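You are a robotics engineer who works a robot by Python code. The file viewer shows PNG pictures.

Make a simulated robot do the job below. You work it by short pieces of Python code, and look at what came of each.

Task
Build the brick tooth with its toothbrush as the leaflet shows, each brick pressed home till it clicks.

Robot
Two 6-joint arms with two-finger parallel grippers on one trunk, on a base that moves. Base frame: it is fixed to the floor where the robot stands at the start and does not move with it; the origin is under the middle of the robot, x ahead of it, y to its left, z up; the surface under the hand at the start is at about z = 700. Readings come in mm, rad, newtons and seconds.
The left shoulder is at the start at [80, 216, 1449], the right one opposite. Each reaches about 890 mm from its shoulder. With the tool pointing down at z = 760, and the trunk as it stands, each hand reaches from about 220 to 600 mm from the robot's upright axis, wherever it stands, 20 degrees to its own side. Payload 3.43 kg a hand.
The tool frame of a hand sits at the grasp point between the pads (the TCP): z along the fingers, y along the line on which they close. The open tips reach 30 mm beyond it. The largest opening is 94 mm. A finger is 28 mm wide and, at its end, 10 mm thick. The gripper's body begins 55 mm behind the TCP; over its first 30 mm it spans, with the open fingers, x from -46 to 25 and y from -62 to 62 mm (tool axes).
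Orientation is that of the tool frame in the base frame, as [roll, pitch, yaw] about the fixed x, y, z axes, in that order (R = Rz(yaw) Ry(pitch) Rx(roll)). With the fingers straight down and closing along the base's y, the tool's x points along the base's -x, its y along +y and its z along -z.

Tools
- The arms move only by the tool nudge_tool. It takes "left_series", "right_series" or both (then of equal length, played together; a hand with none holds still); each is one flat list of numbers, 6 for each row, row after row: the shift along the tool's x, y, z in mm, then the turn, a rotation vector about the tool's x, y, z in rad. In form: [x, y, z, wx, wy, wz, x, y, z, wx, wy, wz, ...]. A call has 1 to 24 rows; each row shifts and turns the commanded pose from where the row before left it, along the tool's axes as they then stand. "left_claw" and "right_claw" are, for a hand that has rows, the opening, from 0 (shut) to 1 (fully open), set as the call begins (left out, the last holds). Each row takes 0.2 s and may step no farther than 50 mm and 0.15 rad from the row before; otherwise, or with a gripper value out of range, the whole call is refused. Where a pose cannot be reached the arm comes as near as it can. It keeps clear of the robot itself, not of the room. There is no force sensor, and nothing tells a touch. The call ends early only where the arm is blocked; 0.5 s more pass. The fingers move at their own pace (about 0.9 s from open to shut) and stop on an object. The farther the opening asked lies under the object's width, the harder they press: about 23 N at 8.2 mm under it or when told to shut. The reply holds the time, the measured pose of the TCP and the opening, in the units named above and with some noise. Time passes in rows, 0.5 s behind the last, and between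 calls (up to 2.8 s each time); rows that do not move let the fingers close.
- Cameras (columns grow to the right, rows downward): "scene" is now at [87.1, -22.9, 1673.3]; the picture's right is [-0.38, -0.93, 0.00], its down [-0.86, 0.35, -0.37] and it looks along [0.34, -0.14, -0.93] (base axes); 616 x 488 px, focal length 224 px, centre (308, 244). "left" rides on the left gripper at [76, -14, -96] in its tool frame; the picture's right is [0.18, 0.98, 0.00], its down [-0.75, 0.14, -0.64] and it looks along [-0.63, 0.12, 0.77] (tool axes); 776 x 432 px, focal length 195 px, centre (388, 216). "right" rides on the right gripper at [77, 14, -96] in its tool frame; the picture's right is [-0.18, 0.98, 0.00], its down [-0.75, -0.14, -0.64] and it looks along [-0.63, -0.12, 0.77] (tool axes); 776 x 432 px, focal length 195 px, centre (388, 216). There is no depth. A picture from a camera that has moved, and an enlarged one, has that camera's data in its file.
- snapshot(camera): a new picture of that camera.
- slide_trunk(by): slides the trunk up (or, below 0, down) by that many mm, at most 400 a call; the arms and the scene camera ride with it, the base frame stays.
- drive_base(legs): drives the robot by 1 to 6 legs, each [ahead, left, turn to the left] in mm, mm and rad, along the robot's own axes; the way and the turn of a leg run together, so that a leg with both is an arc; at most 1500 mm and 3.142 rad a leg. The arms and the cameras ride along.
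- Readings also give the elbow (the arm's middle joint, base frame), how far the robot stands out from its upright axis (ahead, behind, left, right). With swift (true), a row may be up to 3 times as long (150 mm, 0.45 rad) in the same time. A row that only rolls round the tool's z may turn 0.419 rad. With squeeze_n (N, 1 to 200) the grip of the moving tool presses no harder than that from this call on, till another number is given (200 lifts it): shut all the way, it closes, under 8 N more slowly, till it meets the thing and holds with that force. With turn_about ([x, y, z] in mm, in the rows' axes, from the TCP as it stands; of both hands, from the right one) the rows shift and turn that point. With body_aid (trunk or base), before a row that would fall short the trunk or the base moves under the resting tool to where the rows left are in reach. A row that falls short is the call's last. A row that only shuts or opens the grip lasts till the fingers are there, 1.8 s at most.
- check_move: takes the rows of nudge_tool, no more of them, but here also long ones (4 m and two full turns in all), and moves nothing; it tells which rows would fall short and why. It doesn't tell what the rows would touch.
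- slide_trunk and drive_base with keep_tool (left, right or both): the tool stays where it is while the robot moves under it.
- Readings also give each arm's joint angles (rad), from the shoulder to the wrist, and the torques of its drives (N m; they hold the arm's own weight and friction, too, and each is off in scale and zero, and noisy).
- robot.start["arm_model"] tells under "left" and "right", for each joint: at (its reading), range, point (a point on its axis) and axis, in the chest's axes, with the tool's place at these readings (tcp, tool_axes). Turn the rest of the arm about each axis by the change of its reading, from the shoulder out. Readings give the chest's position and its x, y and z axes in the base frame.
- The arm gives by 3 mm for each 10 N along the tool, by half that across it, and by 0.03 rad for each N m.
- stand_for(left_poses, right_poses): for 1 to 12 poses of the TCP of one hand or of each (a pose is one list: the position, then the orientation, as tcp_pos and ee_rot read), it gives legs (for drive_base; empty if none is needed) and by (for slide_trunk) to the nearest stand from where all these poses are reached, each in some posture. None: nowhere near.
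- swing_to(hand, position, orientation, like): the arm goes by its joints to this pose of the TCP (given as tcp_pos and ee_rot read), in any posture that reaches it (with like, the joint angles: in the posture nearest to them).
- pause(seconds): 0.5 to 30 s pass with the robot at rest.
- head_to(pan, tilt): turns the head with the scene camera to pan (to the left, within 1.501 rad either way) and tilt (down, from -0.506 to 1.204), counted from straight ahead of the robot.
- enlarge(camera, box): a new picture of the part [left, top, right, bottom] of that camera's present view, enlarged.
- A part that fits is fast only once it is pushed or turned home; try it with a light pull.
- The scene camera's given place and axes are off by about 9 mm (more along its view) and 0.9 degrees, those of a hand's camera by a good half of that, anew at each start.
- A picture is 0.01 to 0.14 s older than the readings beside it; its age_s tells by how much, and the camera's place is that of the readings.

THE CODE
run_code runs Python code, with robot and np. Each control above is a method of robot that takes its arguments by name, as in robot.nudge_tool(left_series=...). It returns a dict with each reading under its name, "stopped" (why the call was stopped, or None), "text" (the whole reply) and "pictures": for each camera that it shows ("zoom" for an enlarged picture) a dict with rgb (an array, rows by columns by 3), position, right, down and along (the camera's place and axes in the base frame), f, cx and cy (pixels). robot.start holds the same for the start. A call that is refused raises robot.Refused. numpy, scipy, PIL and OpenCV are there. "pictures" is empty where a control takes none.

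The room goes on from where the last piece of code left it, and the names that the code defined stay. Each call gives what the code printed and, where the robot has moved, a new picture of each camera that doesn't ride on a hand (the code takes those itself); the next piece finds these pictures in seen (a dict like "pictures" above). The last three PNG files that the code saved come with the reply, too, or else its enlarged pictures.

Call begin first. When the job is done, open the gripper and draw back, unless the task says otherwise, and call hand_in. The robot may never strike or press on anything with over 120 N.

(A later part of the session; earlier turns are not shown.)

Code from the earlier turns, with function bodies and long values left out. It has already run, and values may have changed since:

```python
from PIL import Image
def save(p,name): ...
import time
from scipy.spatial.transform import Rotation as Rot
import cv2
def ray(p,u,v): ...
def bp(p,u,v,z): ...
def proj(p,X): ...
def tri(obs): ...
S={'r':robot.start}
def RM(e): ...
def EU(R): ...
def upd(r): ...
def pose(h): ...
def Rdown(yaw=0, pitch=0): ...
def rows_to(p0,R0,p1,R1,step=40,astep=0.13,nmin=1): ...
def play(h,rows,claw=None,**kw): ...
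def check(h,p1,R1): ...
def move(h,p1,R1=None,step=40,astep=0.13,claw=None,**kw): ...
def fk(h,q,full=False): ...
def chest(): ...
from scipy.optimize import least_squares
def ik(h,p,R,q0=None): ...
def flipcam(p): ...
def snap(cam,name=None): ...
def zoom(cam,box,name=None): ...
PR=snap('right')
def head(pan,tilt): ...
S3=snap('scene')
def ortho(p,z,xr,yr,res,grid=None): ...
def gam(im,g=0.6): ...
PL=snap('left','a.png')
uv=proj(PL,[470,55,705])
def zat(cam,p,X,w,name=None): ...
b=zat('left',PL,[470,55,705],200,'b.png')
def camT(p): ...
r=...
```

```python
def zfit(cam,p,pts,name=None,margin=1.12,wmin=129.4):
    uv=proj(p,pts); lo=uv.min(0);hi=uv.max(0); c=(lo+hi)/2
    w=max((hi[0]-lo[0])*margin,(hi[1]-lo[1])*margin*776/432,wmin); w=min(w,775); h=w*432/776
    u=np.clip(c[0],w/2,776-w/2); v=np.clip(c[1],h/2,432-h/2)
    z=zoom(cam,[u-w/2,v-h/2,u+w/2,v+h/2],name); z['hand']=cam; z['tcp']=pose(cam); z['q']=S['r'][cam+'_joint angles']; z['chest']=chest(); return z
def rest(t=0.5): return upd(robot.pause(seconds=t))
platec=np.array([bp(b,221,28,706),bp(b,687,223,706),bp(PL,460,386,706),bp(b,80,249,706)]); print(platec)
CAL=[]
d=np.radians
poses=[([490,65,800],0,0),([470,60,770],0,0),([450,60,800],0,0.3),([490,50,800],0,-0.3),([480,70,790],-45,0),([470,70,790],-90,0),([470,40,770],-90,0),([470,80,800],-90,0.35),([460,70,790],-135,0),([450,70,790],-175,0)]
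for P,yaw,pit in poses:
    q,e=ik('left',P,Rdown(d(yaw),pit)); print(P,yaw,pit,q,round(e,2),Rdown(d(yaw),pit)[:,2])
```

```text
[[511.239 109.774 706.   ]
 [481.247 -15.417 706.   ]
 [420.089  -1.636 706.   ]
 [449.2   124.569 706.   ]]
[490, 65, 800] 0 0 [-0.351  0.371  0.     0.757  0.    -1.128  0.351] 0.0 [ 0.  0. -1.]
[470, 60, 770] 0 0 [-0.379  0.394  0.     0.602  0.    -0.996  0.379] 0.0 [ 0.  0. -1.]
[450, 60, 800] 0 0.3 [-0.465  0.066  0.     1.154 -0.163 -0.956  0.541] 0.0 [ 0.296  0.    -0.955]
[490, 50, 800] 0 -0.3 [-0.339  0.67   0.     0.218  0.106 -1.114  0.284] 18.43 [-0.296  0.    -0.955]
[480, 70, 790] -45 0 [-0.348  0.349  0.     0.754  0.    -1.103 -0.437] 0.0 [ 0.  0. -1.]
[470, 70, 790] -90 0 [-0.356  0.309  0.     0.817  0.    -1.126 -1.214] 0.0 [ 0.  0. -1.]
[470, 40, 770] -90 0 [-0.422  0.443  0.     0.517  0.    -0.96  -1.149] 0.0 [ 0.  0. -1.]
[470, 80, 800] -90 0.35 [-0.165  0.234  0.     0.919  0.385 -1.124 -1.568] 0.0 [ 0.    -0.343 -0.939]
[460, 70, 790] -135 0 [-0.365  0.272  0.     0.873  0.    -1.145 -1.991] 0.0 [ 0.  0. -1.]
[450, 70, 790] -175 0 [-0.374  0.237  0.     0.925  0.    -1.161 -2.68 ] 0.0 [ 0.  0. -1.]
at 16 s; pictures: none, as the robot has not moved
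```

```python
move('left',[490,65,900],Rdown())
upd(robot.slide_trunk(by=-100)); print(pose('left')[0],pose('right')[0],chest()[0])
for P,yaw,pit in poses:
    R=Rdown(d(yaw),pit)
    t=check('left',P,R)
    if 'every row' not in t: print(t); continue
    move('left',P,R); rest()
    p=snap('left'); z=zfit('left',p,platec); z['full']=p; CAL.append(z)
    c,C=camT(p); t,T=pose('left'); print('   mount',T.T@(c-t),np.degrees(Rot.from_matrix(T.T@C).as_rotvec()))
def montage(ims,cols,name,scale=1):
    ims=[np.asarray(i['rgb'] if isinstance(i,dict) else i).astype(np.uint8) for i in ims]
    ims=[cv2.resize(i,None,fx=scale,fy=scale,interpolation=cv2.INTER_AREA) if scale!=1 else i for i in ims]
    while len(ims)%cols: ims.append(np.zeros_like(ims[0]))
    Image.fromarray(np.vstack([np.hstack(ims[i:i+cols]) for i in range(0,len(ims),cols)])).save(name)
montage(CAL,3,'a.png',0.6)
```

```text
left at [488.6  64.  900.1] err [-1.4 -1.   0.1] rot err [ 0.091 -0.172 -0.034] w 94.0
[489.   64.1 800.5] [ 270.1 -168.8  861.6] [  -0.7    0.4 1398.8]
left at [491.   65.7 799.8] err [ 1.   0.7 -0.2] rot err [ 0.091 -0.057 -0.034] w 94.0
   mount [ 76.696 -14.493 -95.5  ] [ 28.979 -34.709 -96.036]
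left at [469.8  59.3 770.3] err [-0.2 -0.7  0.3] rot err [ 0.091 -0.172 -0.034] w 94.0
   mount [ 76.395 -13.991 -96.799] [ 29.004 -34.826 -96.18 ]
left at [448.   60.4 799.4] err [-2.   0.4 -0.6] rot err [-0.415 -0.058 -0.038] w 94.0
   mount [ 76.868 -13.686 -95.796] [ 28.828 -34.789 -96.177]
left at [489.1  51.6 799.6] err [-0.9  1.6 -0.4] rot err [0.306 0.115 0.054] w 94.0
   mount [ 76.474 -13.6   -95.989] [ 28.843 -34.759 -96.182]
left at [480.5  69.4 790.3] err [ 0.5 -0.6  0.3] rot err [-0.267  0.267  0.046] w 94.0
   mount [ 76.66  -14.577 -96.557] [ 28.962 -34.918 -95.925]
left at [470.   69.7 790.3] err [ 0.  -0.3  0.3] rot err [-0.    -0.149 -0.046] w 94.0
   mount [ 77.017 -14.158 -96.137] [ 29.006 -34.828 -96.134]
left at [469.1  40.3 770.2] err [-0.9  0.3  0.2] rot err [ 0.    -0.149  0.069] w 94.0
   mount [ 76.418 -14.455 -97.438] [ 29.059 -34.865 -96.082]
left at [470.6  81.5 800.2] err [0.6 1.5 0.2] rot err [-0.459 -0.084 -0.3  ] w 94.0
   mount [ 76.143 -15.355 -95.532] [ 28.973 -34.909 -96.091]
left at [458.8  69.6 790.1] err [-1.2 -0.4  0.1] rot err [ 0.186  0.186 -0.137] w 94.0
   mount [ 77.089 -13.979 -96.291] [ 28.96  -34.924 -96.072]
left at [450.1  69.7 790.4] err [ 0.1 -0.3  0.4] rot err [ 0.116 -0.277 -0.015] w 94.0
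   mount [ 76.903 -13.72  -97.109] [ 29.097 -34.874 -96.027]
at 36 s; pictures: scene, a.png
```

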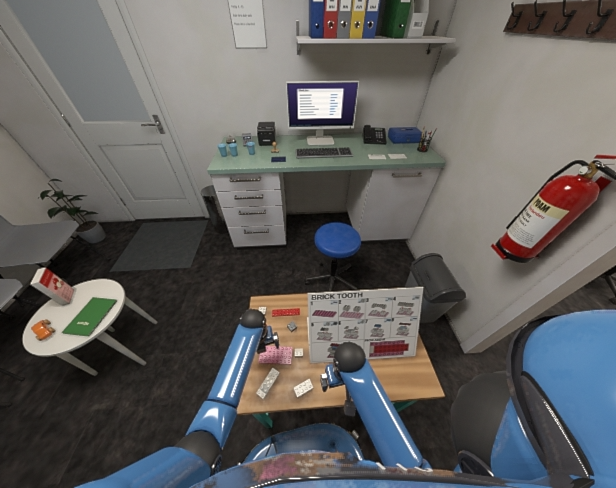

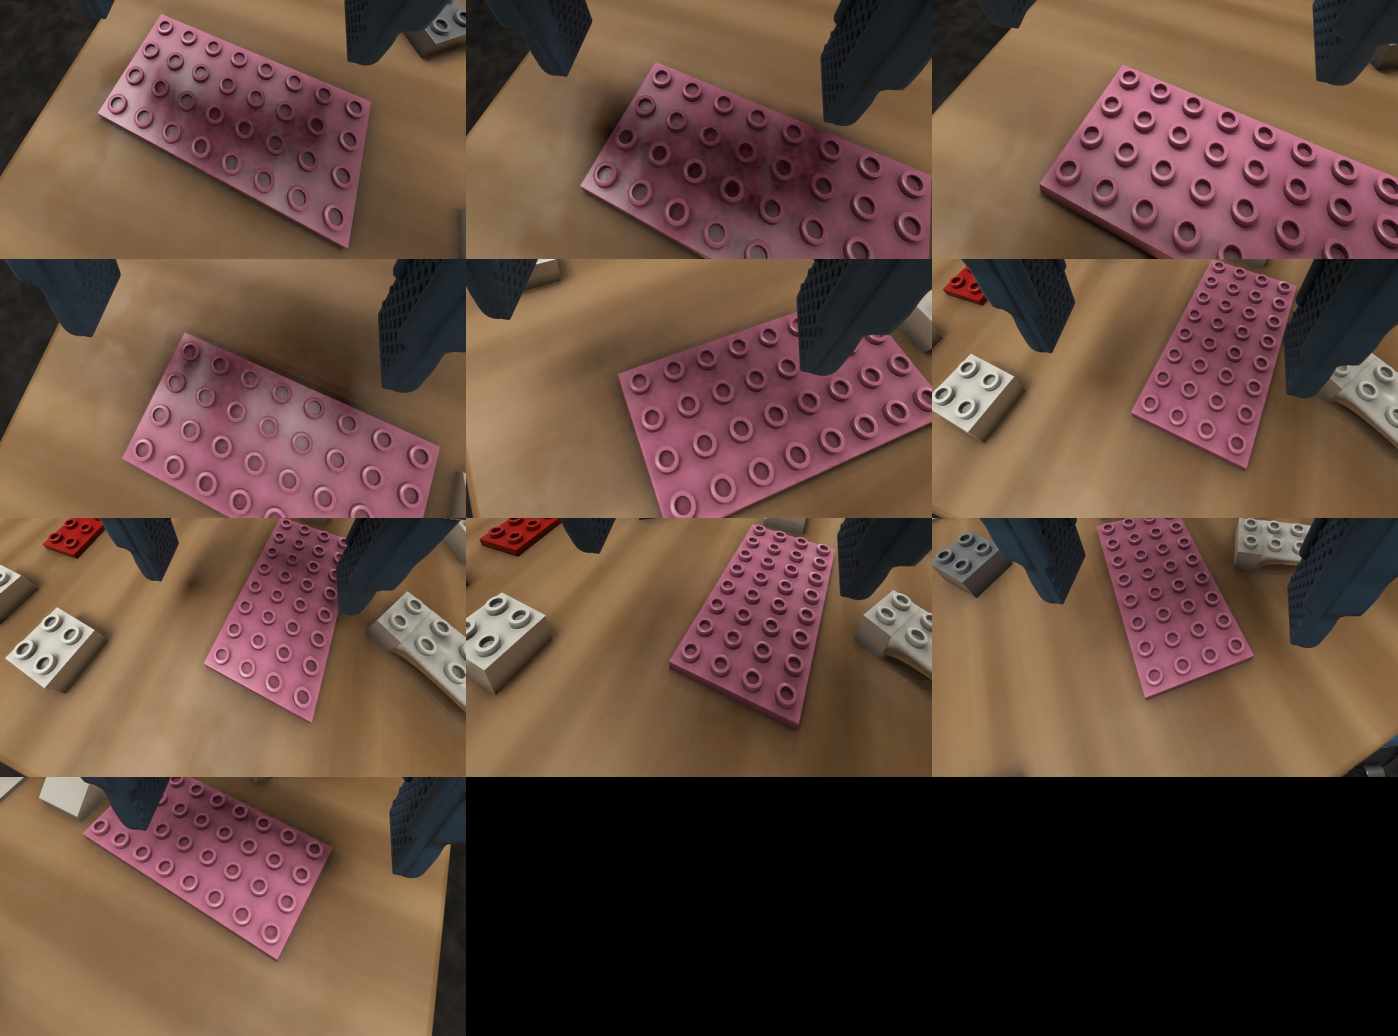

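```python
man={0:dict(A=(161,14),B=(371,101),C=(348,248),D=(98,112)),1:dict(A=(656,62),D=(581,185)),2:dict(A=(1122,65),D=(1040,184)),3:dict(A=(184,332),B=(440,447),D=(122,458)),4:dict(A=(618,374)),5:dict(A=(1131,412),D=(1246,467),C=(1296,286)),6:dict(A=(204,663),D=(311,721)),7:dict(A=(669,661),D=(799,716),C=(835,549),B=(754,524)),8:dict(A=(1146,697),D=(1254,656)),9:dict(B=(83,832),A=(277,960),D=(332,848))}
obs=[(i,k,(np.array(v)-[466*(i%3),259*(i//3)])/0.6) for i in man for k,v in man[i].items()]
def corr(p,x):
    c,C=camT(p); q=dict(p); C2=C@Rot.from_rotvec(x[3:6]).as_matrix(); q['position']=c+C@x[:3]; q['right'],q['down'],q['along']=C2.T; return q
def Rz(a): return Rot.from_euler('z',a).as_matrix()
sg=dict(A=(1,1),B=(1,-1),C=(-1,-1),D=(-1,1))
def f(x):
    out=[]
    for i,k,uv in obs:
        X=x[6:9]+Rz(x[9])@np.array([sg[k][0]*x[10]/2,sg[k][1]*x[11]/2,0]); out+=list(proj(corr(CAL[i],x),X)-uv)
    return np.array(out)
s=least_squares(f,np.r_[np.zeros(6),465,55,706,-0.2,64,128],loss='soft_l1'); print(s.x,np.degrees(s.x[3:6])); print(s.fun.round(1)); X0=s.x
```

```text
[-14.26  -61.692 -26.762  -0.181   0.019  -0.097 438.231  29.501 710.421  -0.189  80.381 138.735] [-10.377   1.111  -5.563]
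[ 47.   68.3  16.9  86.    2.9 107.6  45.  112.7   0.4  13.8   2.6  30.8  -4.2 -24.9  -1.   -3.3   3.2  -6.4 -68.  -19.8  -0.7  -3.9 -13.3  -0.5
  -1.5   7.6  -5.7  15.2   0.2  26.4   3.2   4.2 -10.9  -0.4   0.1 -14.9 -11.6  -0.  -14.6   0.1 -20.6 -15.6   5.   -0.4   2.8  -0.6  29.1   2.5
  -0.8 -14.5   0.3 -13.6]
at 36 s; pictures: none, as the robot has not moved
```

```python
def ov(p,polys,col=(0,255,0)):
    im=np.ascontiguousarray(p['rgb']).astype(np.uint8).copy()
    for P in polys:
        uv=proj(p,P)-0.5; cv2.polylines(im,[np.round(uv*16).astype(np.int32)],True,col,1,cv2.LINE_AA,4)
    return im
montage([ov(CAL[i]['full'],[platec]) for i in (0,1,2,5)]+[ov(CAL[i],[platec]) for i in (1,2)],2,'a.png')
for z in CAL: print(z['position'],z['full']['position'],z['f'],z['cx'],z['cy'],z['rgb'].shape)
```

```text
[414.1  51.1 895.2] [414.1  51.1 895.2] 564.7 371.9 -82.39999999999998 (432, 776, 3)
[393.6  45.4 867. ] [393.6  45.4 867. ] 600.3 376.0 6.5 (432, 776, 3)
[347.5  46.6 868.7] [347.5  46.6 868.7] 696.1 385.1 -93.29999999999995 (432, 776, 3)
[444.7  36.9 913.5] [444.7  36.9 913.5] 677.1 387.8 -6.600000000000023 (432, 776, 3)
[416.1 113.4 886.8] [416.1 113.4 886.8] 678.7 308.0 -35.60000000000002 (432, 776, 3)
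[455.8 146.5 885.9] [455.8 146.5 885.9] 548.2 389.7 46.19999999999999 (432, 776, 3)
[454.3 116.7 867.5] [454.3 116.7 867.5] 413.6 412.2 22.19999999999999 (432, 776, 3)
[456.1 185.7 863.1] [456.1 185.7 863.1] 562.8 417.2 -54.0 (432, 776, 3)
[504.  133.8 886.2] [504.  133.8 886.2] 531.2 402.3 36.60000000000002 (432, 776, 3)
[525.3  90.2 887.9] [525.3  90.2 887.9] 575.9 442.9 -26.899999999999977 (432, 776, 3)
at 36 s; pictures: a.png
```

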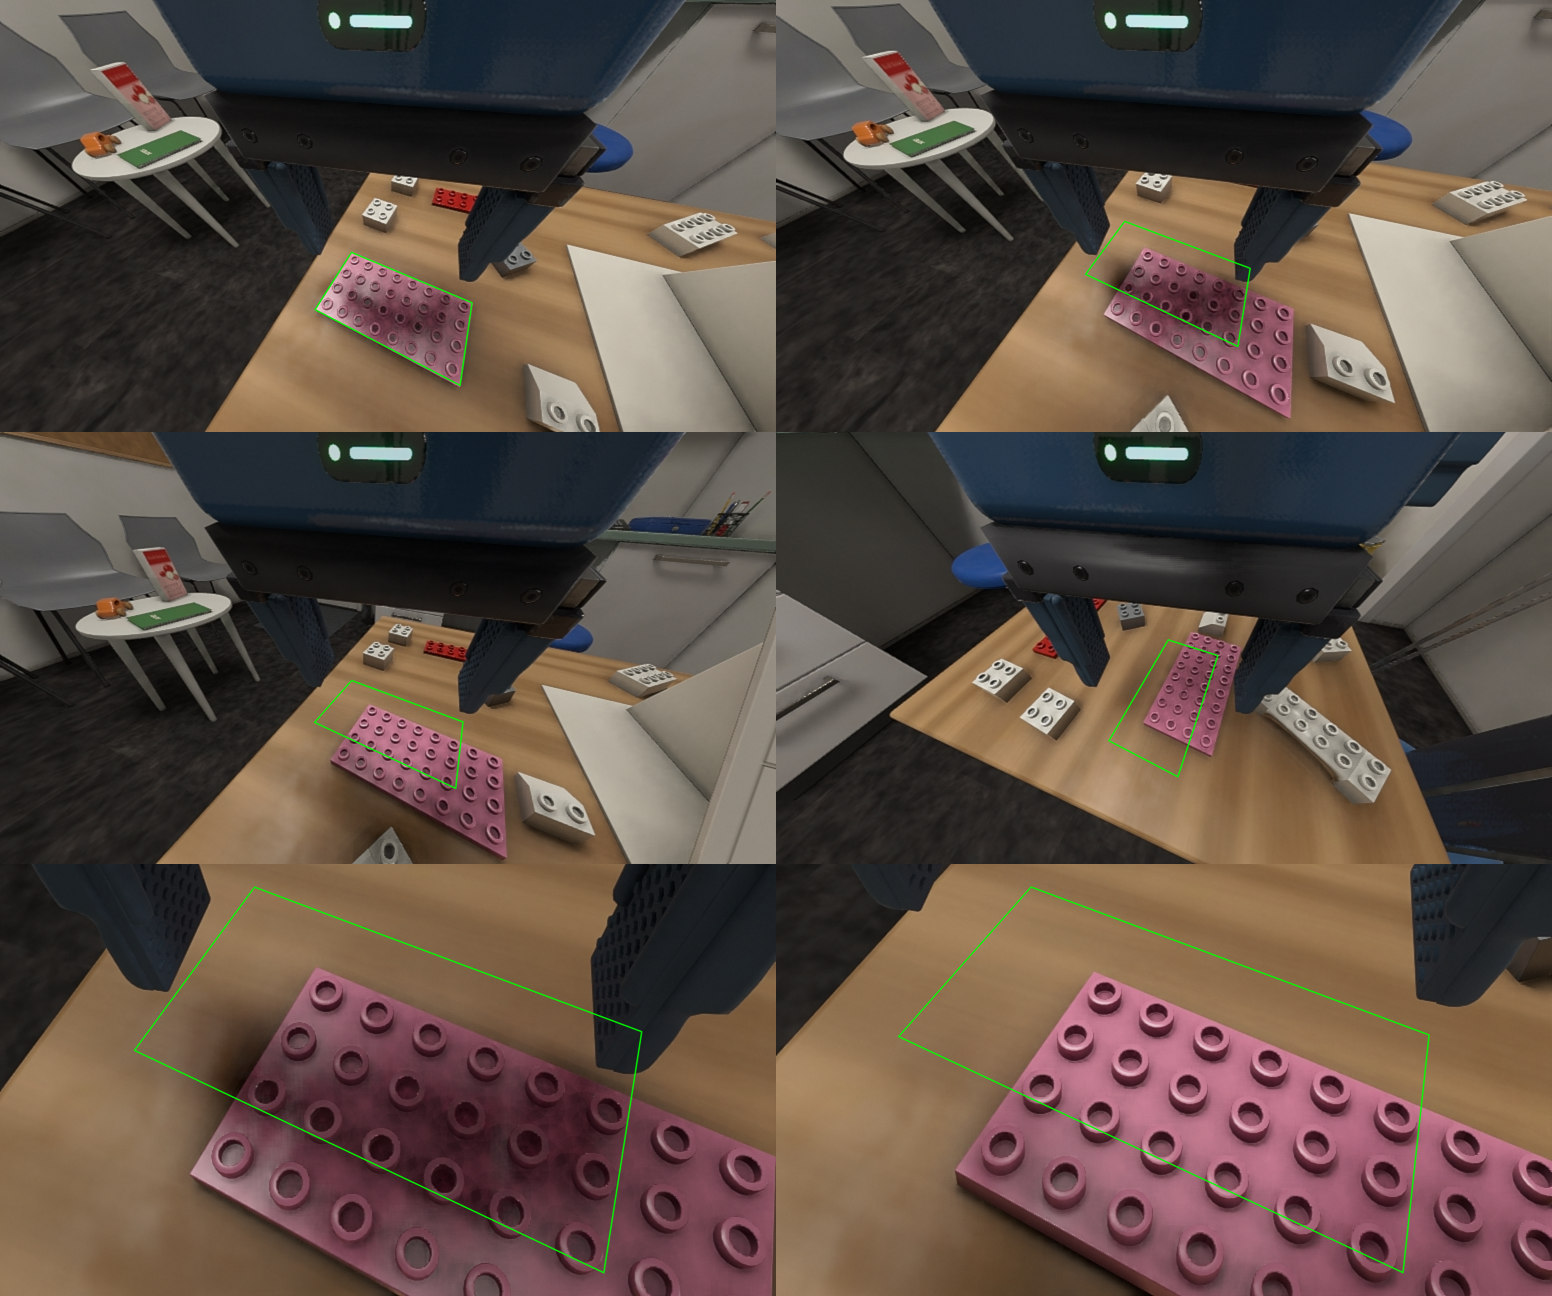

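```python
obs_all=obs; obs=[o for o in obs_all if o[0]>0]
s=least_squares(f,np.r_[np.zeros(6),445,35,706,-0.2,64,128],loss='soft_l1'); print(s.x,np.degrees(s.x[3:6])); print(s.fun.round(1)); X0=s.x
c0=corr(CAL[0],X0); A=np.array([bp(c0,*o[2],X0[8]) for o in obs_all if o[0]==0]); print(A,A.mean(0),np.arctan2(*(A[0]-A[3]+A[1]-A[2])[[1,0]]))
```

```text
[ -4.714  -1.044   0.036   0.022   0.025   0.025 440.02   29.456 706.273  -0.283  64.432 130.669] [1.272 1.441 1.42 ]
[-1.   4.3 -1.4  3.3  1.1 -0.4 -0.4 -3.2  2.6 -0.5  0.9  0.5  0.5 -1.3 -1.2 -2.4 -0.  -0.4 -0.3  0.3 -1.2  0.7  1.6  1.7  1.2  1.4  1.9 -1.6  0.2
  8.1 -0.1 -0.5 -1.4  1.5 -1.1 -1.  -1.6 -1.7  0.   2.7  1.4 -2.2 -0.7  0.9]
[[518.926 111.012 706.273]
 [484.047 -14.436 706.273]
 [421.529   3.251 706.273]
 [457.07  127.989 706.273]] [470.393  56.954 706.273] -0.27181841114972366
at 36 s; pictures: none, as the robot has not moved
```

```python
from scipy.ndimage import map_coordinates, gaussian_filter
G=dict(p=16.0,gap=0.1,H=19.2,hp=6.4,hs=4.5,ro=4.7,ri=3.1,lip=6.0)
# part frame: origin centre of bottom face, x along length (nx studs), y across (ny)
def seg(a,b,n1,n2,sp,tag,trim=1.0):
    a=np.array(a,float);b=np.array(b,float);L=np.linalg.norm(b-a); n=max(2,int(round((L-2*trim)/sp)))
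    s=(np.linspace(trim,L-trim,n)/L)[:,None]; return [(a+(b-a)*si,(b-a)/L,n1,n2,tag) for si in s]
def studs_of(kind,g=G):
    nx,ny,h=dims(kind,g); p=g['p']
    out=[((i-(nx-1)/2)*p,(j-(ny-1)/2)*p) for i in range(nx) for j in range(ny)]
    if kind=='slope': out=[o for o in out if o[0]<0]
    return out
def dims(kind,g=G):
    return {'plate':(8,4,g['hp']),'red':(8,2,g['hp']),'b22':(2,2,g['H']),'b24':(4,2,g['H']),'arch':(6,2,g['H']),'slope':(2,2,g['H'])}[kind]
def profile(kind,g=G):
    nx,ny,h=dims(kind,g); a=nx*g['p']/2-g['gap']
    if kind=='slope': return [(-a,0),(a,0),(a,g['lip']),(0,h),(-a,h)]
    return [(-a,0),(a,0),(a,h),(-a,h)]
def model(kind,g=G,N=None,sp=2.0,nc=16):
    nx,ny,h=dims(kind,g); b=ny*g['p']/2-g['gap']; pr=profile(kind,g); pr0=profile(kind,G); E=[]; m=len(pr)
    ns=[]
    for i in range(m):
        e=np.subtract(pr[(i+1)%m],pr[i]); ns.append(np.array([e[1],0,-e[0]])/np.linalg.norm(e))
    def sg_(a,b_,L0,n1,n2,tag):
        a=np.array(a,float);b_=np.array(b_,float); n=max(2,int(round((L0-2)/sp))); t=(b_-a)/np.linalg.norm(b_-a)
        return [(a+(b_-a)*s,t,n1,n2,tag) for s in np.linspace(1/L0,1-1/L0,n)]
    for i in range(m):
        x0,z0=pr[i];x1,z1=pr[(i+1)%m]; L0=np.linalg.norm(np.subtract(pr0[i],pr0[(i+1)%m]))
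        for s in (-1,1):
            e=sg_((x0,s*b,z0),(x1,s*b,z1),L0,ns[i],np.array([0,s,0.]),1 if i==0 else 0)
            if kind=='arch' and i==0: e=[k for k,ss in zip(e,np.linspace(-1,1,len(e))) if abs(ss)>0.7]
            E+=e
        E+=sg_((x0,-b,z0),(x0,b,z0),ny*16,ns[i],ns[i-1],1 if i<2 else 0)
    up=np.array([0,0,1.])
    for sx,sy in studs_of(kind,g):
        for t in np.arange(nc)*2*np.pi/nc:
            c,s=np.cos(t),np.sin(t)
            E.append((np.array([sx+g['ri']*c,sy+g['ri']*s,h+g['hs']-g.get('dzi',0)]),np.array([-s,c,0]),up,up,2))
            E.append((np.array([sx+g['ro']*c,sy+g['ro']*s,h+g['hs']-g.get('dzo',0)]),np.array([-s,c,0]),np.array([-c,-s,0]),np.array([-c,-s,0]),3))
            E.append((np.array([sx+g['ro']*c,sy+g['ro']*s,h]),np.array([-s,c,0]),np.array([c,s,0]),np.array([c,s,0]),4))
    return [np.array([e[k] for e in E]) for k in range(5)]
def occluded(o,P,kind,R,t,g=G):
    # rays from P to camera o hitting the part
    o=(o-t)@R; P=(P-t)@R; D=o-P; L=np.linalg.norm(D,axis=1); D=D/L[:,None]
    nx,ny,h=dims(kind,g); b=ny*g['p']/2-g['gap']; pr=profile(kind,g); m=len(pr); pl=[(np.array([0,1.,0]),b),(np.array([0,-1.,0]),b)]
    for i in range(m):
        e=np.subtract(pr[(i+1)%m],pr[i]); n=np.array([e[1],0,-e[0]])/np.linalg.norm(e); pl.append((n,n[0]*pr[i][0]+n[2]*pr[i][1]))
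    t0=np.zeros(len(P));t1=L.copy()
    for n,dd in pl:
        den=D@n; den=np.where(abs(den)<1e-9,1e-9,den); tt=(dd-0.3-P@n)/den
        t1=np.where(den>0,np.minimum(t1,tt),t1); t0=np.where(den<0,np.maximum(t0,tt),t0)
    occ=t1>t0
    dz=np.where(abs(D[:,2])<1e-9,1e-9,D[:,2]); ta=(h-P[:,2])/dz; tb=(h+g['hs']-P[:,2])/dz; lo=np.maximum(np.minimum(ta,tb),0); hi=np.maximum(ta,tb)
    for sx,sy in studs_of(kind,g):
        Q=P[:,:2]-[sx,sy]; own=(np.linalg.norm(Q,axis=1)<g['ro']+0.3)&(P[:,2]>h-0.1)&(P[:,2]<h+g['hs']+.1)
        tc=np.clip(-(Q*D[:,:2]).sum(1)/np.maximum((D[:,:2]**2).sum(1),1e-9),lo,np.maximum(hi,lo))
        occ|=(hi>lo)&~own&(np.linalg.norm(Q+D[:,:2]*tc[:,None],axis=1)<g['ro']+0.5)
    return occ
def visible(p,kind,R,t,others=(),M=None,tags=(0,1,2,3,4),g=G):
    P,T,n1,n2,tag=M if M is not None else model(kind,g)
    W=P@R.T+t; o=np.array(p['position'],float); V=o-W; V/=np.linalg.norm(V,axis=1)[:,None]; Vl=V@R
    c1=(Vl*n1).sum(1);c2=(Vl*n2).sum(1)
    v=((c1>0.08)|(c2>0.08))&np.isin(tag,tags)
    uv=proj(p,W); H,Wd=p['rgb'].shape[:2]; v&=(uv[:,0]>8)&(uv[:,0]<Wd-8)&(uv[:,1]>8)&(uv[:,1]<H-8)&((W-o)@np.array(p['along'])>10)
    for k,R2,t2 in [(kind,R,t)]+list(others): v&=~occluded(o,W,k,R2,t2,g)
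    if p.get('mask') is not None:
        ii=np.clip(uv.astype(int),0,[Wd-1,H-1]); v&=~p['mask'][ii[:,1],ii[:,0]]
    return v
def prep(p):
    if 'lab' not in p:
        lab=cv2.cvtColor(np.ascontiguousarray(p['rgb']).astype(np.float32)/255,cv2.COLOR_RGB2Lab); p['lab']=gaussian_filter(lab,(0.8,0.8,0))
    return p['lab']
def search(p,W,T,w,thr=0.7):
    lab=prep(p); uv=proj(p,W); tv=proj(p,W+T*0.1)-uv; tv/=np.linalg.norm(tv,axis=1)[:,None]+1e-12; nv=np.stack([-tv[:,1],tv[:,0]],1)
    s=np.arange(-w-1,w+1.01,0.5); prof=0
    for k in (-1.5,0,1.5):
        q=uv[:,None,:]+nv[:,None,:]*s[None,:,None]+tv[:,None,:]*k-0.5
        prof=prof+np.stack([map_coordinates(lab[...,c],[q[...,1],q[...,0]],order=1,mode='nearest') for c in range(3)],-1)/3
    gr=np.linalg.norm(prof[:,2:]-prof[:,:-2],axis=2); s=s[1:-1]
    pk=np.zeros_like(gr,bool); pk[:,1:-1]=(gr[:,1:-1]>=gr[:,2:])&(gr[:,1:-1]>gr[:,:-2])
    sc=np.where(pk,np.minimum(gr,8)*np.exp(-0.5*(s/(0.7*w))**2),0); i=np.clip(sc.argmax(1),1,len(s)-2); a=np.arange(len(W))
    y0,y1,y2=gr[a,i-1],gr[a,i],gr[a,i+1]; off=s[i]+0.5*np.clip(0.5*(y0-y2)/np.minimum(y0-2*y1+y2,-1e-9),-1,1)
    wt=np.where((sc.max(1)>0)&(y1>thr),np.sqrt(np.minimum(y1,4)/4),0)
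    return uv+nv*off[:,None],nv,wt
def drawpts(p,parts,im=None,col=(0,255,0),sc=1,tags=(0,1,2,3,4),g=G):
    if im is None:
        im=np.ascontiguousarray(p['rgb']).astype(np.uint8).copy()
        if sc!=1: im=cv2.resize(im,None,fx=sc,fy=sc,interpolation=cv2.INTER_CUBIC)
    for i,(k,R,t) in enumerate(parts):
        M=model(k,g,sp=1.5,nc=20); v=visible(p,k,R,t,[o for j,o in enumerate(parts) if j!=i],M,tags,g); uv=proj(p,M[0][v]@R.T+t)*sc-0.5
        for u in uv: cv2.circle(im,tuple(int(x) for x in np.round(u*16)),10,col,-1,cv2.LINE_AA,4)
    return im
def fingermask(p):
    r=cv2.GaussianBlur(np.ascontiguousarray(p['rgb']).astype(np.float32),(0,0),1.5)
    m=(r[...,2]>r[...,0]*1.12)&(r.max(2)<85); return cv2.dilate(m.astype(np.uint8),np.ones((11,11),np.uint8))>0
# per-view PnP first
V=CAL[1:]
for z in V: z['mask']=fingermask(z)
def fitpose(views,kind,R,t,ws=(10,6,4,3,2),others=(),dof=(0,1,2,3,4,5),tags=(0,1,2,3,4),g=G,prior=None,verbose=False):
    M=model(kind,g); dof=list(dof); R0=R.copy();t0=t.copy(); x=np.zeros(6)
    def PZ(x): return Rot.from_rotvec(x[3:]).as_matrix()@R0,t0+x[:3]
    for w in ws:
        R,t=PZ(x); D=[]
        for p in views:
            v=visible(p,kind,R,t,others,M,tags if w<=4 else [k for k in tags if k<3],g)
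            if v.sum()<3: continue
            m,nv,wt=search(p,M[0][v]@R.T+t,M[1][v]@R.T,w); D.append((p,M[0][v],m,nv,wt))
        def f(y):
            xx=x.copy();xx[dof]=y;R,t=PZ(xx)
            r=[((proj(p,P@R.T+t)-m)*nv).sum(1)*wt for p,P,m,nv,wt in D]
            return np.concatenate(r)
        s=least_squares(f,x[dof],loss='cauchy',f_scale=max(0.5,w/4),x_scale=np.array([1,1,1,.02,.02,.02])[dof]); x[dof]=s.x
    R,t=PZ(x); nz=s.fun[s.fun!=0]
    return R,t,(round(float(np.median(abs(nz))),2),len(nz))
Rp=Rz(X0[9]+np.pi/2); tp=X0[6:9]-[0,0,G['hp']]
ims=[];PN=[]
for z in V:
    c=corr(z,X0); R,t,e=fitpose([c],'plate',Rp,tp,ws=(12,10,8,6,4,3,3,2),tags=(0,2,3,4)); PN.append((R,t)); print(t,np.degrees(EU(R)),e); ims.append(drawpts(c,[('plate',R,t)]))
montage([ims[i] for i in (1,3,6,8)],2,'a.png')
```

```text
[439.369  29.893 704.518] [-1.06  -0.003 73.697] (0.39, 874)
[437.951  30.18  702.25 ] [-0.71  -0.512 73.639] (0.53, 857)
[439.934  30.145 703.818] [-0.65   0.718 73.904] (0.27, 802)
[438.549  31.756 703.918] [-0.903  0.857 73.595] (0.43, 882)
[440.161  32.141 703.783] [-0.246  1.099 73.691] (0.41, 1105)
[440.664  31.611 705.239] [-0.212  1.227 73.594] (0.35, 1010)
[440.693  32.855 702.38 ] [-0.912  0.872 73.752] (0.52, 1149)
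[441.458  32.072 704.343] [ 0.733  1.113 73.696] (0.37, 1024)
[441.9    30.826 704.664] [ 1.15   0.563 73.709] (0.41, 934)
at 36 s; pictures: a.png
```

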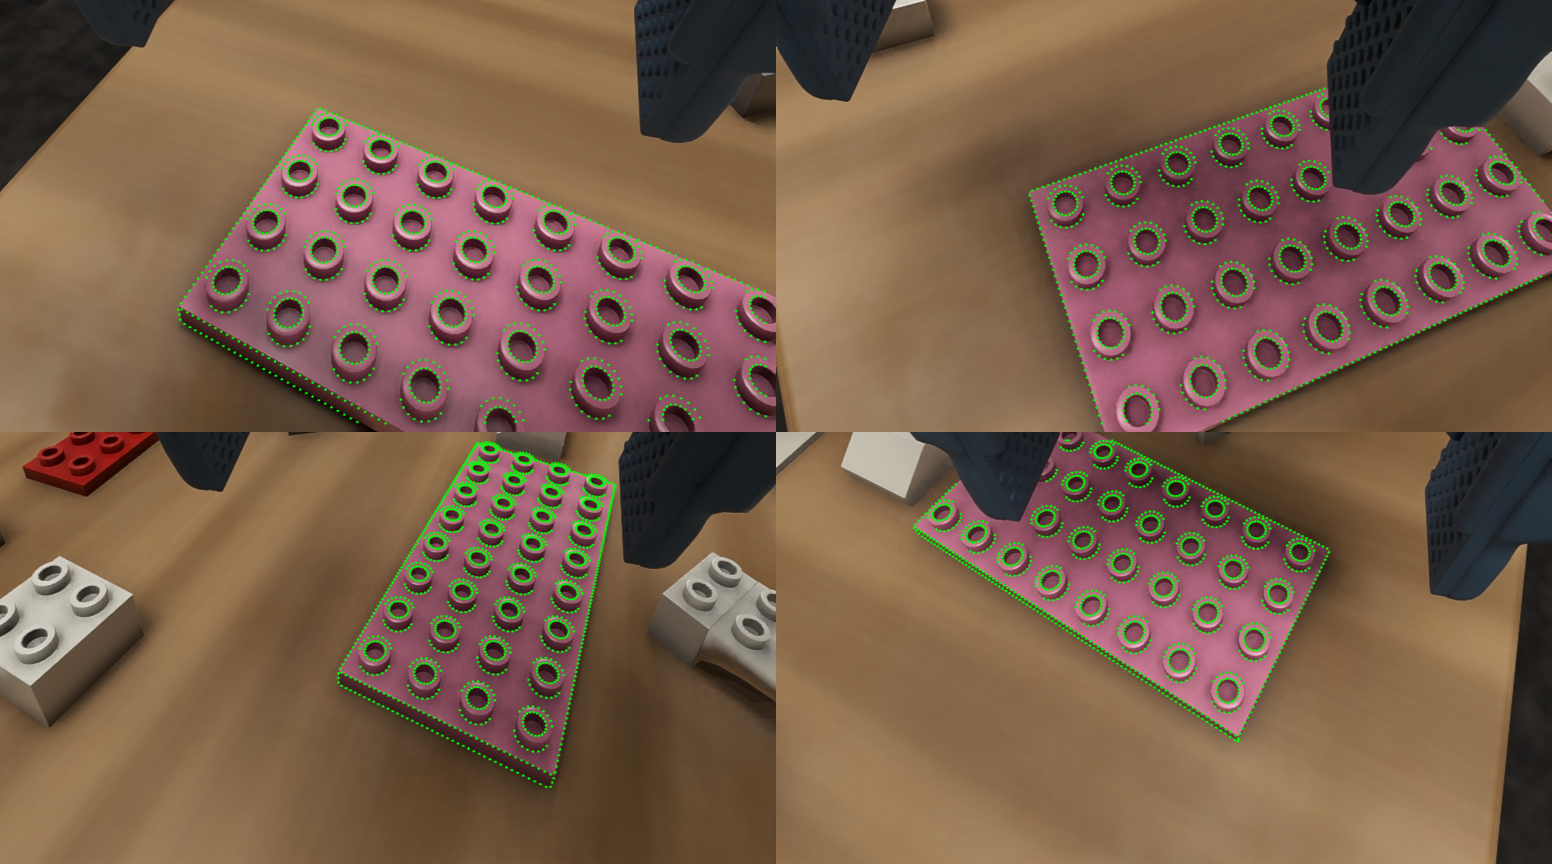

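```python
def fitgeo(views,poses,kind,keys,g0,ws=(4,3,2,2,1.5),tags=(0,1,2,3,4)):
    g=dict(g0); poses=list(poses)
    for w in ws:
        M=model(kind,g); J=[]
        for k in keys:
            g2=dict(g);g2[k]=g.get(k,0)+0.01; J.append((model(kind,g2)[0]-M[0])/0.01)
        J=np.array(J); D=[]
        for p,(R,t) in zip(views,poses):
            v=visible(p,kind,R,t,(),M,tags,g); m,nv,wt=search(p,M[0][v]@R.T+t,M[1][v]@R.T,w); D.append((p,v,m,nv,wt,R,t))
        n=len(keys)
        def f(x):
            P=M[0]+np.tensordot(x[:n],J,1); r=[]
            for i,(p,v,m,nv,wt,R,t) in enumerate(D):
                y=x[n+6*i:n+6*i+6]; r.append(((proj(p,P[v]@(Rot.from_rotvec(y[3:]/50).as_matrix()@R).T+t+y[:3])-m)*nv).sum(1)*wt)
            return np.concatenate(r+[x[:n]*0.3])
        s=least_squares(f,np.zeros(n+6*len(D)),loss='cauchy',f_scale=0.6,max_nfev=15)
        for k,dx in zip(keys,s.x): g[k]=g.get(k,0)+dx
        poses=[(Rot.from_rotvec(s.x[n+6*i+3:n+6*i+6]/50).as_matrix()@R,t+s.x[n+6*i:n+6*i+3]) for i,(R,t) in enumerate(poses)]
        print({k:round(g[k],2) for k in keys},np.median(abs(s.fun[s.fun!=0])))
    return g,poses
VC=[corr(z,X0) for z in V]
t0=time.time()
g1,PN1=fitgeo(VC,PN,'plate',['hs','ro','ri','dzo','hp','gap'],G); print(time.time()-t0)
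montage([drawpts(VC[i],[('plate',)+PN1[i]],sc=2,g=g1)[300:800,250:1250] for i in (1,6)],1,'a.png')
```

```text
{'hs': np.float64(4.12), 'ro': np.float64(4.66), 'ri': np.float64(2.94), 'dzo': np.float64(0.18), 'hp': np.float64(6.0), 'gap': np.float64(0.24)} 0.1435458174593511
{'hs': np.float64(4.11), 'ro': np.float64(4.66), 'ri': np.float64(2.94), 'dzo': np.float64(0.19), 'hp': np.float64(6.01), 'gap': np.float64(0.24)} 0.1341046238938821
{'hs': np.float64(4.11), 'ro': np.float64(4.66), 'ri': np.float64(2.94), 'dzo': np.float64(0.18), 'hp': np.float64(6.02), 'gap': np.float64(0.24)} 0.13110019435259684
{'hs': np.float64(4.11), 'ro': np.float64(4.66), 'ri': np.float64(2.94), 'dzo': np.float64(0.18), 'hp': np.float64(6.02), 'gap': np.float64(0.24)} 0.1314932585409411
{'hs': np.float64(4.11), 'ro': np.float64(4.67), 'ri': np.float64(2.94), 'dzo': np.float64(0.19), 'hp': np.float64(6.02), 'gap': np.float64(0.24)} 0.13110784759659627
5.522821664810181
at 36 s; pictures: a.png
```

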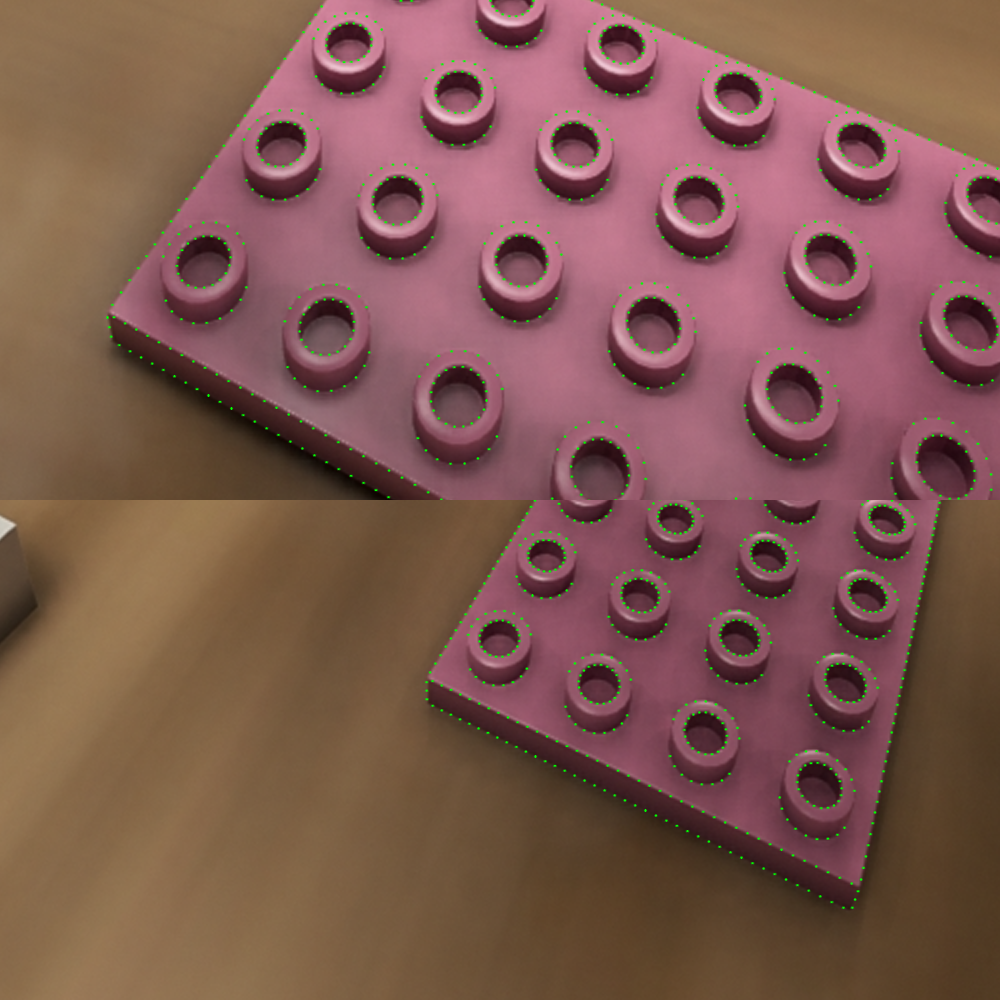

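```python
G.update({k:float(v) for k,v in g1.items()})
REL=[]
for c,(R,t) in zip(VC,PN1):
    o,C=camT(c); REL.append((C.T@R,C.T@(t-o)))
def handeye(frames,REL,x0,Rw,tw,scale=False,wr=150):
    def f(x):
        Rx=Rot.from_rotvec(x[3:6]).as_matrix(); r=[]; Rp=Rot.from_rotvec(x[9:12]).as_matrix()@Rw
        for (o,C),(R,t) in zip(frames,REL):
            r+=list(o+C@(x[:3]+Rx@t*(1+x[12]*scale))-x[6:9])+list(wr*Rot.from_matrix(C@Rx@R@Rp.T).as_rotvec())
        return np.array(r+[x[12]*1e-3])
    s=least_squares(f,np.r_[x0,tw,0,0,0,0]); return s.x,s.fun[:-1].reshape(-1,6)
for sc in (False,True):
    x,res=handeye([camT(z) for z in V],REL,X0[:6],Rp,tp,sc); print('cam',x[:3],np.degrees(x[3:6]),x[6:9],np.degrees(x[9:12]),x[12],'rms',res.std(0))
    if not sc: print(res); XC=x
m0=np.r_[76.7,-14.2,-96.3,np.radians([28.97,-34.84,-96.08])]
for sc in (False,True):
    x,res=handeye([z['tcp'] for z in V],REL,m0,Rp,tp,sc); print('tcp',x[:3],np.degrees(x[3:6]),x[6:9],np.degrees(x[9:12]),x[12],'rms',res.std(0))
def fkw(h,q,ch):
    p,R=fk(h,q); c,C=ch; return c+C@p,C@R
x,res=handeye([fkw('left',z['q'],z['chest']) for z in V],REL,m0,Rp,tp); print('fk',x[:3],np.degrees(x[3:6]),x[6:9],np.degrees(x[9:12]),x[12],'rms',res.std(0))
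```

```text
cam [-1.678 -2.744  4.906] [0.471 0.021 0.114] [441.778  29.697 701.304] [-0.024  0.096  1.828] 0.0 rms [0.371 0.41  0.627 0.153 0.171 0.158]
[[ 0.719 -0.189  0.73  -0.007 -0.354  0.161]
 [-0.237 -0.126 -0.622 -0.038  0.001 -0.091]
 [-0.575  0.546 -0.64  -0.231  0.217  0.373]
 [-0.311  0.115  0.008  0.249 -0.105 -0.107]
 [ 0.347 -0.027 -0.633  0.145  0.075  0.022]
 [-0.155 -0.975  1.07  -0.203  0.121 -0.147]
 [-0.006  0.059 -0.505 -0.004 -0.159 -0.036]
 [ 0.3    0.388 -0.049 -0.073  0.024 -0.09 ]
 [-0.082  0.208  0.64   0.162  0.181 -0.085]]
cam [-1.691 -1.845  7.891] [0.473 0.013 0.106] [442.253  30.344 701.835] [-0.025  0.096  1.839] -0.018575593142760083 rms [0.375 0.514 0.455 0.151 0.172 0.157]
tcp [ 71.78  -11.676 -93.718] [ 29.224 -35.343 -95.953] [442.134  29.683 700.59 ] [0.003 0.04  1.931] 0.0 rms [0.423 0.424 0.216 0.115 0.131 0.14 ]
tcp [ 72.234 -11.769 -94.803] [ 29.224 -35.341 -95.951] [441.956  29.438 700.392] [0.003 0.04  1.928] 0.007017029301411132 rms [0.414 0.403 0.243 0.115 0.13  0.14 ]
fk [ 71.262 -11.856 -93.625] [ 29.185 -35.36  -95.99 ] [441.61   29.747 700.489] [0.005 0.06  1.984] 0.0 rms [0.237 0.391 0.328 0.13  0.088 0.051]
at 36 s; pictures: none, as the robot has not moved
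```

```python
NOM={'left':(m0[:3].copy(),Rot.from_rotvec(m0[3:]).as_matrix())}
def toolest(h,p,tcp,q,ch):
    c,C=camT(p); L=[tcp,fkw(h,q,ch)]
    if h in NOM: Ra=C@NOM[h][1].T; L.append((c-Ra@NOM[h][0],Ra))
    return np.mean([l[0] for l in L],0),Rot.from_matrix([l[1] for l in L]).mean().as_matrix()
x,res=handeye([toolest('left',z,z['tcp'],z['q'],z['chest']) for z in V],REL,m0,Rp,tp); print('avg',x[:3],np.degrees(x[3:6]),x[6:9],np.degrees(x[9:12]),'rms',res.std(0))
MOUNT={'left':(x[:3].copy(),Rot.from_rotvec(x[3:6]).as_matrix())}
def setcam(p,t,T,h):
    p['position']=t+T@MOUNT[h][0]; p['right'],p['down'],p['along']=(T@MOUNT[h][1]).T; p['tool']=(t,T); return p
def cal(p,h):
    q=dict(p); t,T=toolest(h,p,pose(h),S['r'][h+'_joint angles'],chest()); q['w']=S['r'][h+'_gripper_width']; q['hand']=h
    return setcam(q,t,T,h) if h in MOUNT else q
def look(h,name=None): return cal(snap(h,name),h)
def zlook(h,p,pts,name=None,margin=1.15,wmin=129.4):
    uv=proj(p,pts); lo=uv.min(0);hi=uv.max(0); c=(lo+hi)/2
    w=max((hi[0]-lo[0])*margin,(hi[1]-lo[1])*margin*776/432,wmin); w=min(w,775); hh=w*432/776
    u=np.clip(c[0],w/2,776-w/2); v=np.clip(c[1],hh/2,432-hh/2)
    z=cal(zoom(h,[u-w/2,v-hh/2,u+w/2,v+hh/2],name),h); z['mask']=fingermask(z); return z
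def intool(p):
    q=dict(p); return setcam(q,np.zeros(3),np.eye(3),p['hand'])
def grip(h,w,n=1,**kw):
    r=play(h,[[0]*6]*n,claw=w/94.,**kw); print(h,'width',r[h+'_gripper_width']); return r
move('left',[450,70,830],Rdown(d(-90)))
FP={}
for w in (94,50,32,0):
    grip('left',w); rest(); FP[w]=intool(cal(zoom('left',[250,150,560,322]),'left'))
def fbox(w,s): return np.array([[14,s*w/2,30],[-14,s*w/2,30],[-14,s*w/2,0],[14,s*w/2,0]],float)
montage([ov(FP[w],[fbox(FP[w]['w'],1),fbox(FP[w]['w'],-1)]) for w in FP],2,'a.png')
montage([gam(FP[w]['rgb'],0.5) for w in FP],2,'b.png')
```

```text
avg [ 71.63  -11.706 -93.876] [ 29.23  -35.318 -95.933] [441.841  29.709 700.791] [-0.005  0.065  1.914] rms [0.182 0.264 0.288 0.117 0.098 0.088]
left at [451.1  69.  829.9] err [ 1.1 -1.  -0.1] rot err [0.114 0.206 0.528] w 94.0
left width 94.0
left width 50.3
left width 32.4
left width 0.0
at 44 s; pictures: scene, a.png, b.png
```

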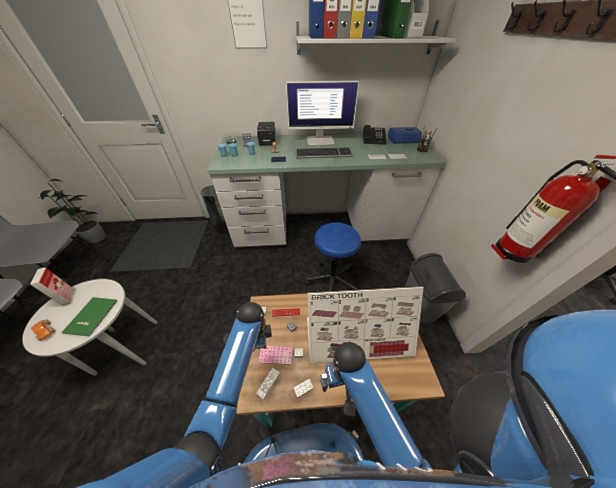

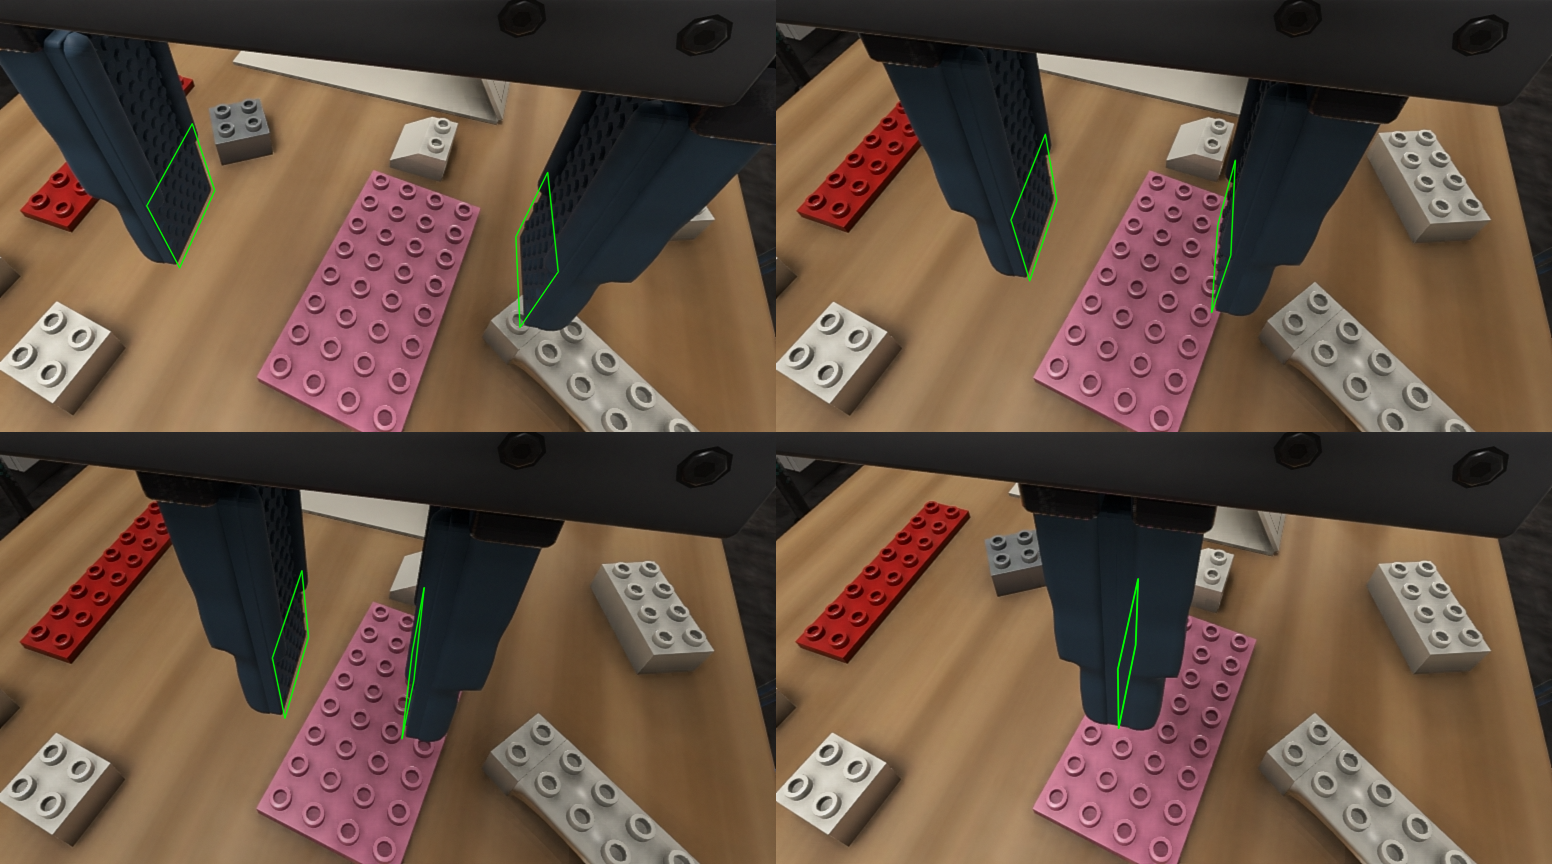

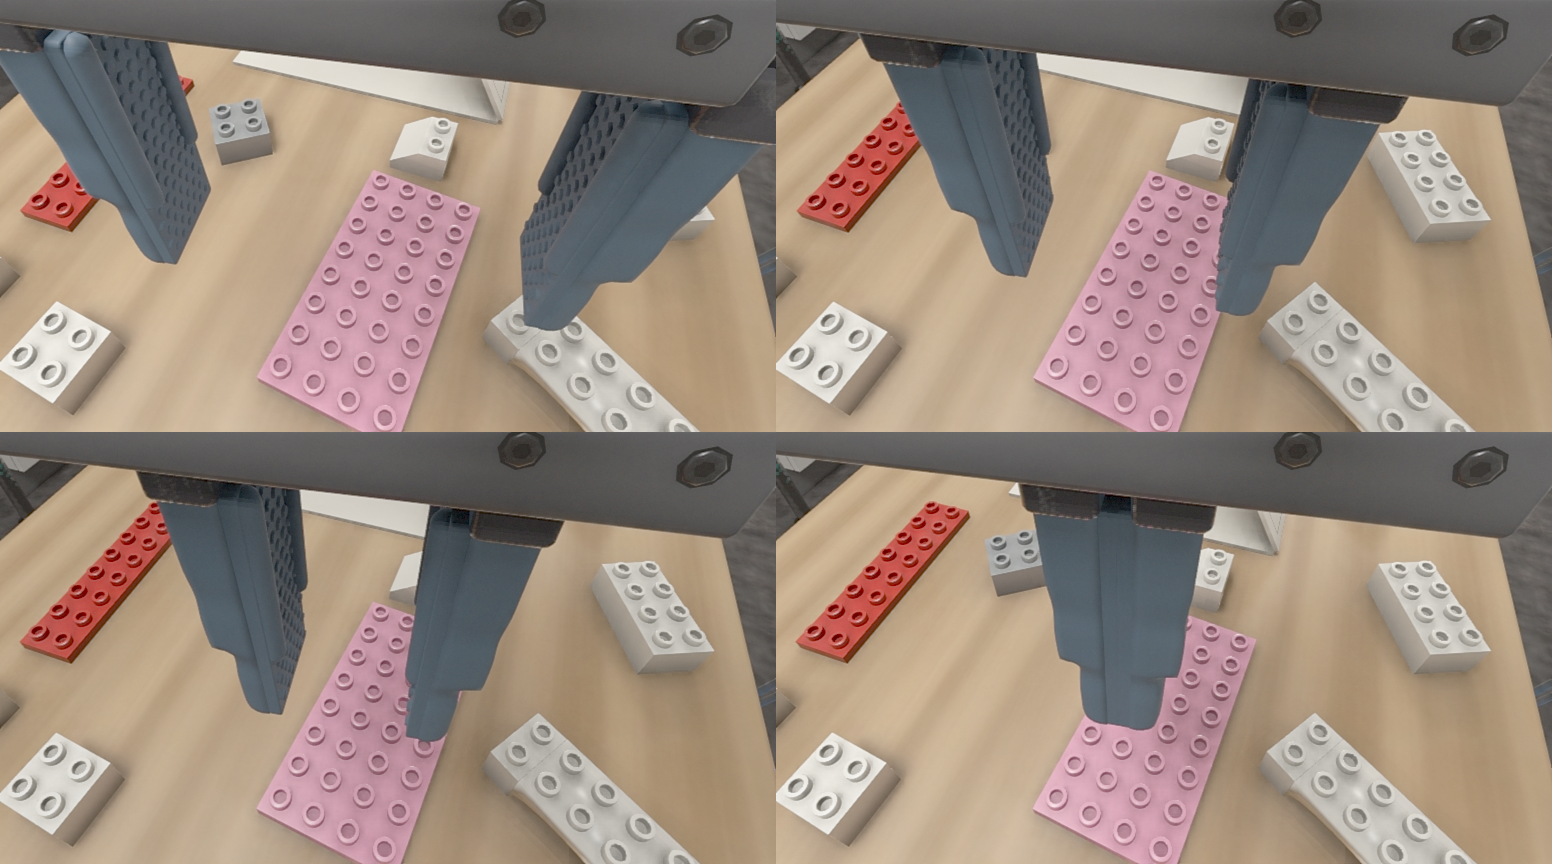

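```python
ZT=700.7
def tensor(p,sig):
    key='ten%.1f'%sig
    if key not in p:
        lab=prep(p); gy,gx=np.gradient(lab,axis=(0,1)); a=(gx*gx).sum(2);b=(gx*gy).sum(2);c=(gy*gy).sum(2); m=np.sqrt(a+c)+1e-6
        k=np.clip((m-0.4)/2.5,0,1)/m**2; p[key]=gaussian_filter(np.stack([a*k,b*k,c*k],-1),(sig,sig,0))
    return p[key]
def score(p,W,T,sig):
    ten=tensor(p,sig); sh=W.shape[:-1]; W=W.reshape(-1,3);T=T.reshape(-1,3); uv=proj(p,W); tv=proj(p,W+0.1*T)-uv; tv/=np.linalg.norm(tv,axis=1)[:,None]+1e-12
    H,Wd=ten.shape[:2]; ii=np.clip(uv.astype(int),0,[Wd-1,H-1]); s=ten[ii[:,1],ii[:,0]]; nx,ny=-tv[:,1],tv[:,0]
    a=s[:,0]*nx*nx+2*s[:,1]*nx*ny+s[:,2]*ny*ny; return (a-0.5*(s[:,0]+s[:,2]-a)).reshape(sh).mean(-1)
def coarse(views,kind,R,t,rng=10,arng=15,step=1.0,astep=2.5,others=(),ax=np.eye(3)):
    M=model(kind,sp=2.0,nc=8); best=(-9,); g=np.arange(-rng,rng+.01,step); off=np.array([(a,b,0) for a in g for b in g])@ax.T
    for a in np.radians(np.arange(-arng,arng+.01,astep)):
        R2=Rot.from_rotvec(ax[:,2]*a).as_matrix()@R; sc=0
        for p in views:
            v=visible(p,kind,R2,t,others,M)
            if v.sum()<5: continue
            pxmm=p['f']/((t-p['position'])@p['along']); W=(M[0][v]@R2.T+t)[None]+off[:,None]; T=np.broadcast_to(M[1][v]@R2.T,W.shape)
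            sc=sc+score(p,W,T,round(max(1,0.5*step*pxmm),0))*np.sqrt(v.sum())
        i=np.argmax(sc)
        if sc[i]>best[0]: best=(sc[i],R2,t+off[i])
    return best[1],best[2]
def corners(kind,R,t):
    nx,ny,h=dims(kind); return np.array([(a*nx*8,b*ny*8,z) for a in(-1,1) for b in (-1,1) for z in (0,h+4)])@R.T+t
def yawof(R): return np.degrees(np.arctan2(R[1,0],R[0,0]))
B={}
def setb(n,kind,x,y,yaw): B[n]=(kind,Rz(d(yaw)),np.array([x,y,ZT]))
def locate(n,h='left',p=None,rng=8,arng=15,dof=(0,1,5),store=True,views=()):
    kind,R,t=B[n]; p=p or look(h); z=zlook(h,p,corners(kind,R,t),margin=1.15+rng/30); oth=[B[k] for k in B if k!=n and np.linalg.norm(B[k][2]-t)<110]
    vs=[z]+list(views)
    if rng: R,t=coarse(vs,kind,R,t,rng,arng,others=oth)
    R,t,e=fitpose(vs,kind,R,t,ws=(8,6,4,3,2),dof=dof,others=oth)
    print(n,t,'yaw %.2f'%yawof(R),'tilt',np.degrees(R[:2,2]),e,'moved',t-B[n][2])
    if store: B[n]=(kind,R,t)
    z['ov']=drawpts(z,[(kind,R,t)]); return z
grip('left',94); move('left',[470,50,850],Rdown(d(-90))); rest(); p=look('left','a.png')
q=FP[0]; 
Image.fromarray(cv2.resize(ortho(p,719,(240,700),(-140,170),0.6,50),None,fx=1,fy=1)).save('b.png')
```

```text
left width 93.7
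left at [469.6  50.7 851.3] err [-0.4  0.7  1.3] rot err [-0.    -0.206 -0.103] w 93.7
at 46 s; pictures: scene, a.png, b.png
```

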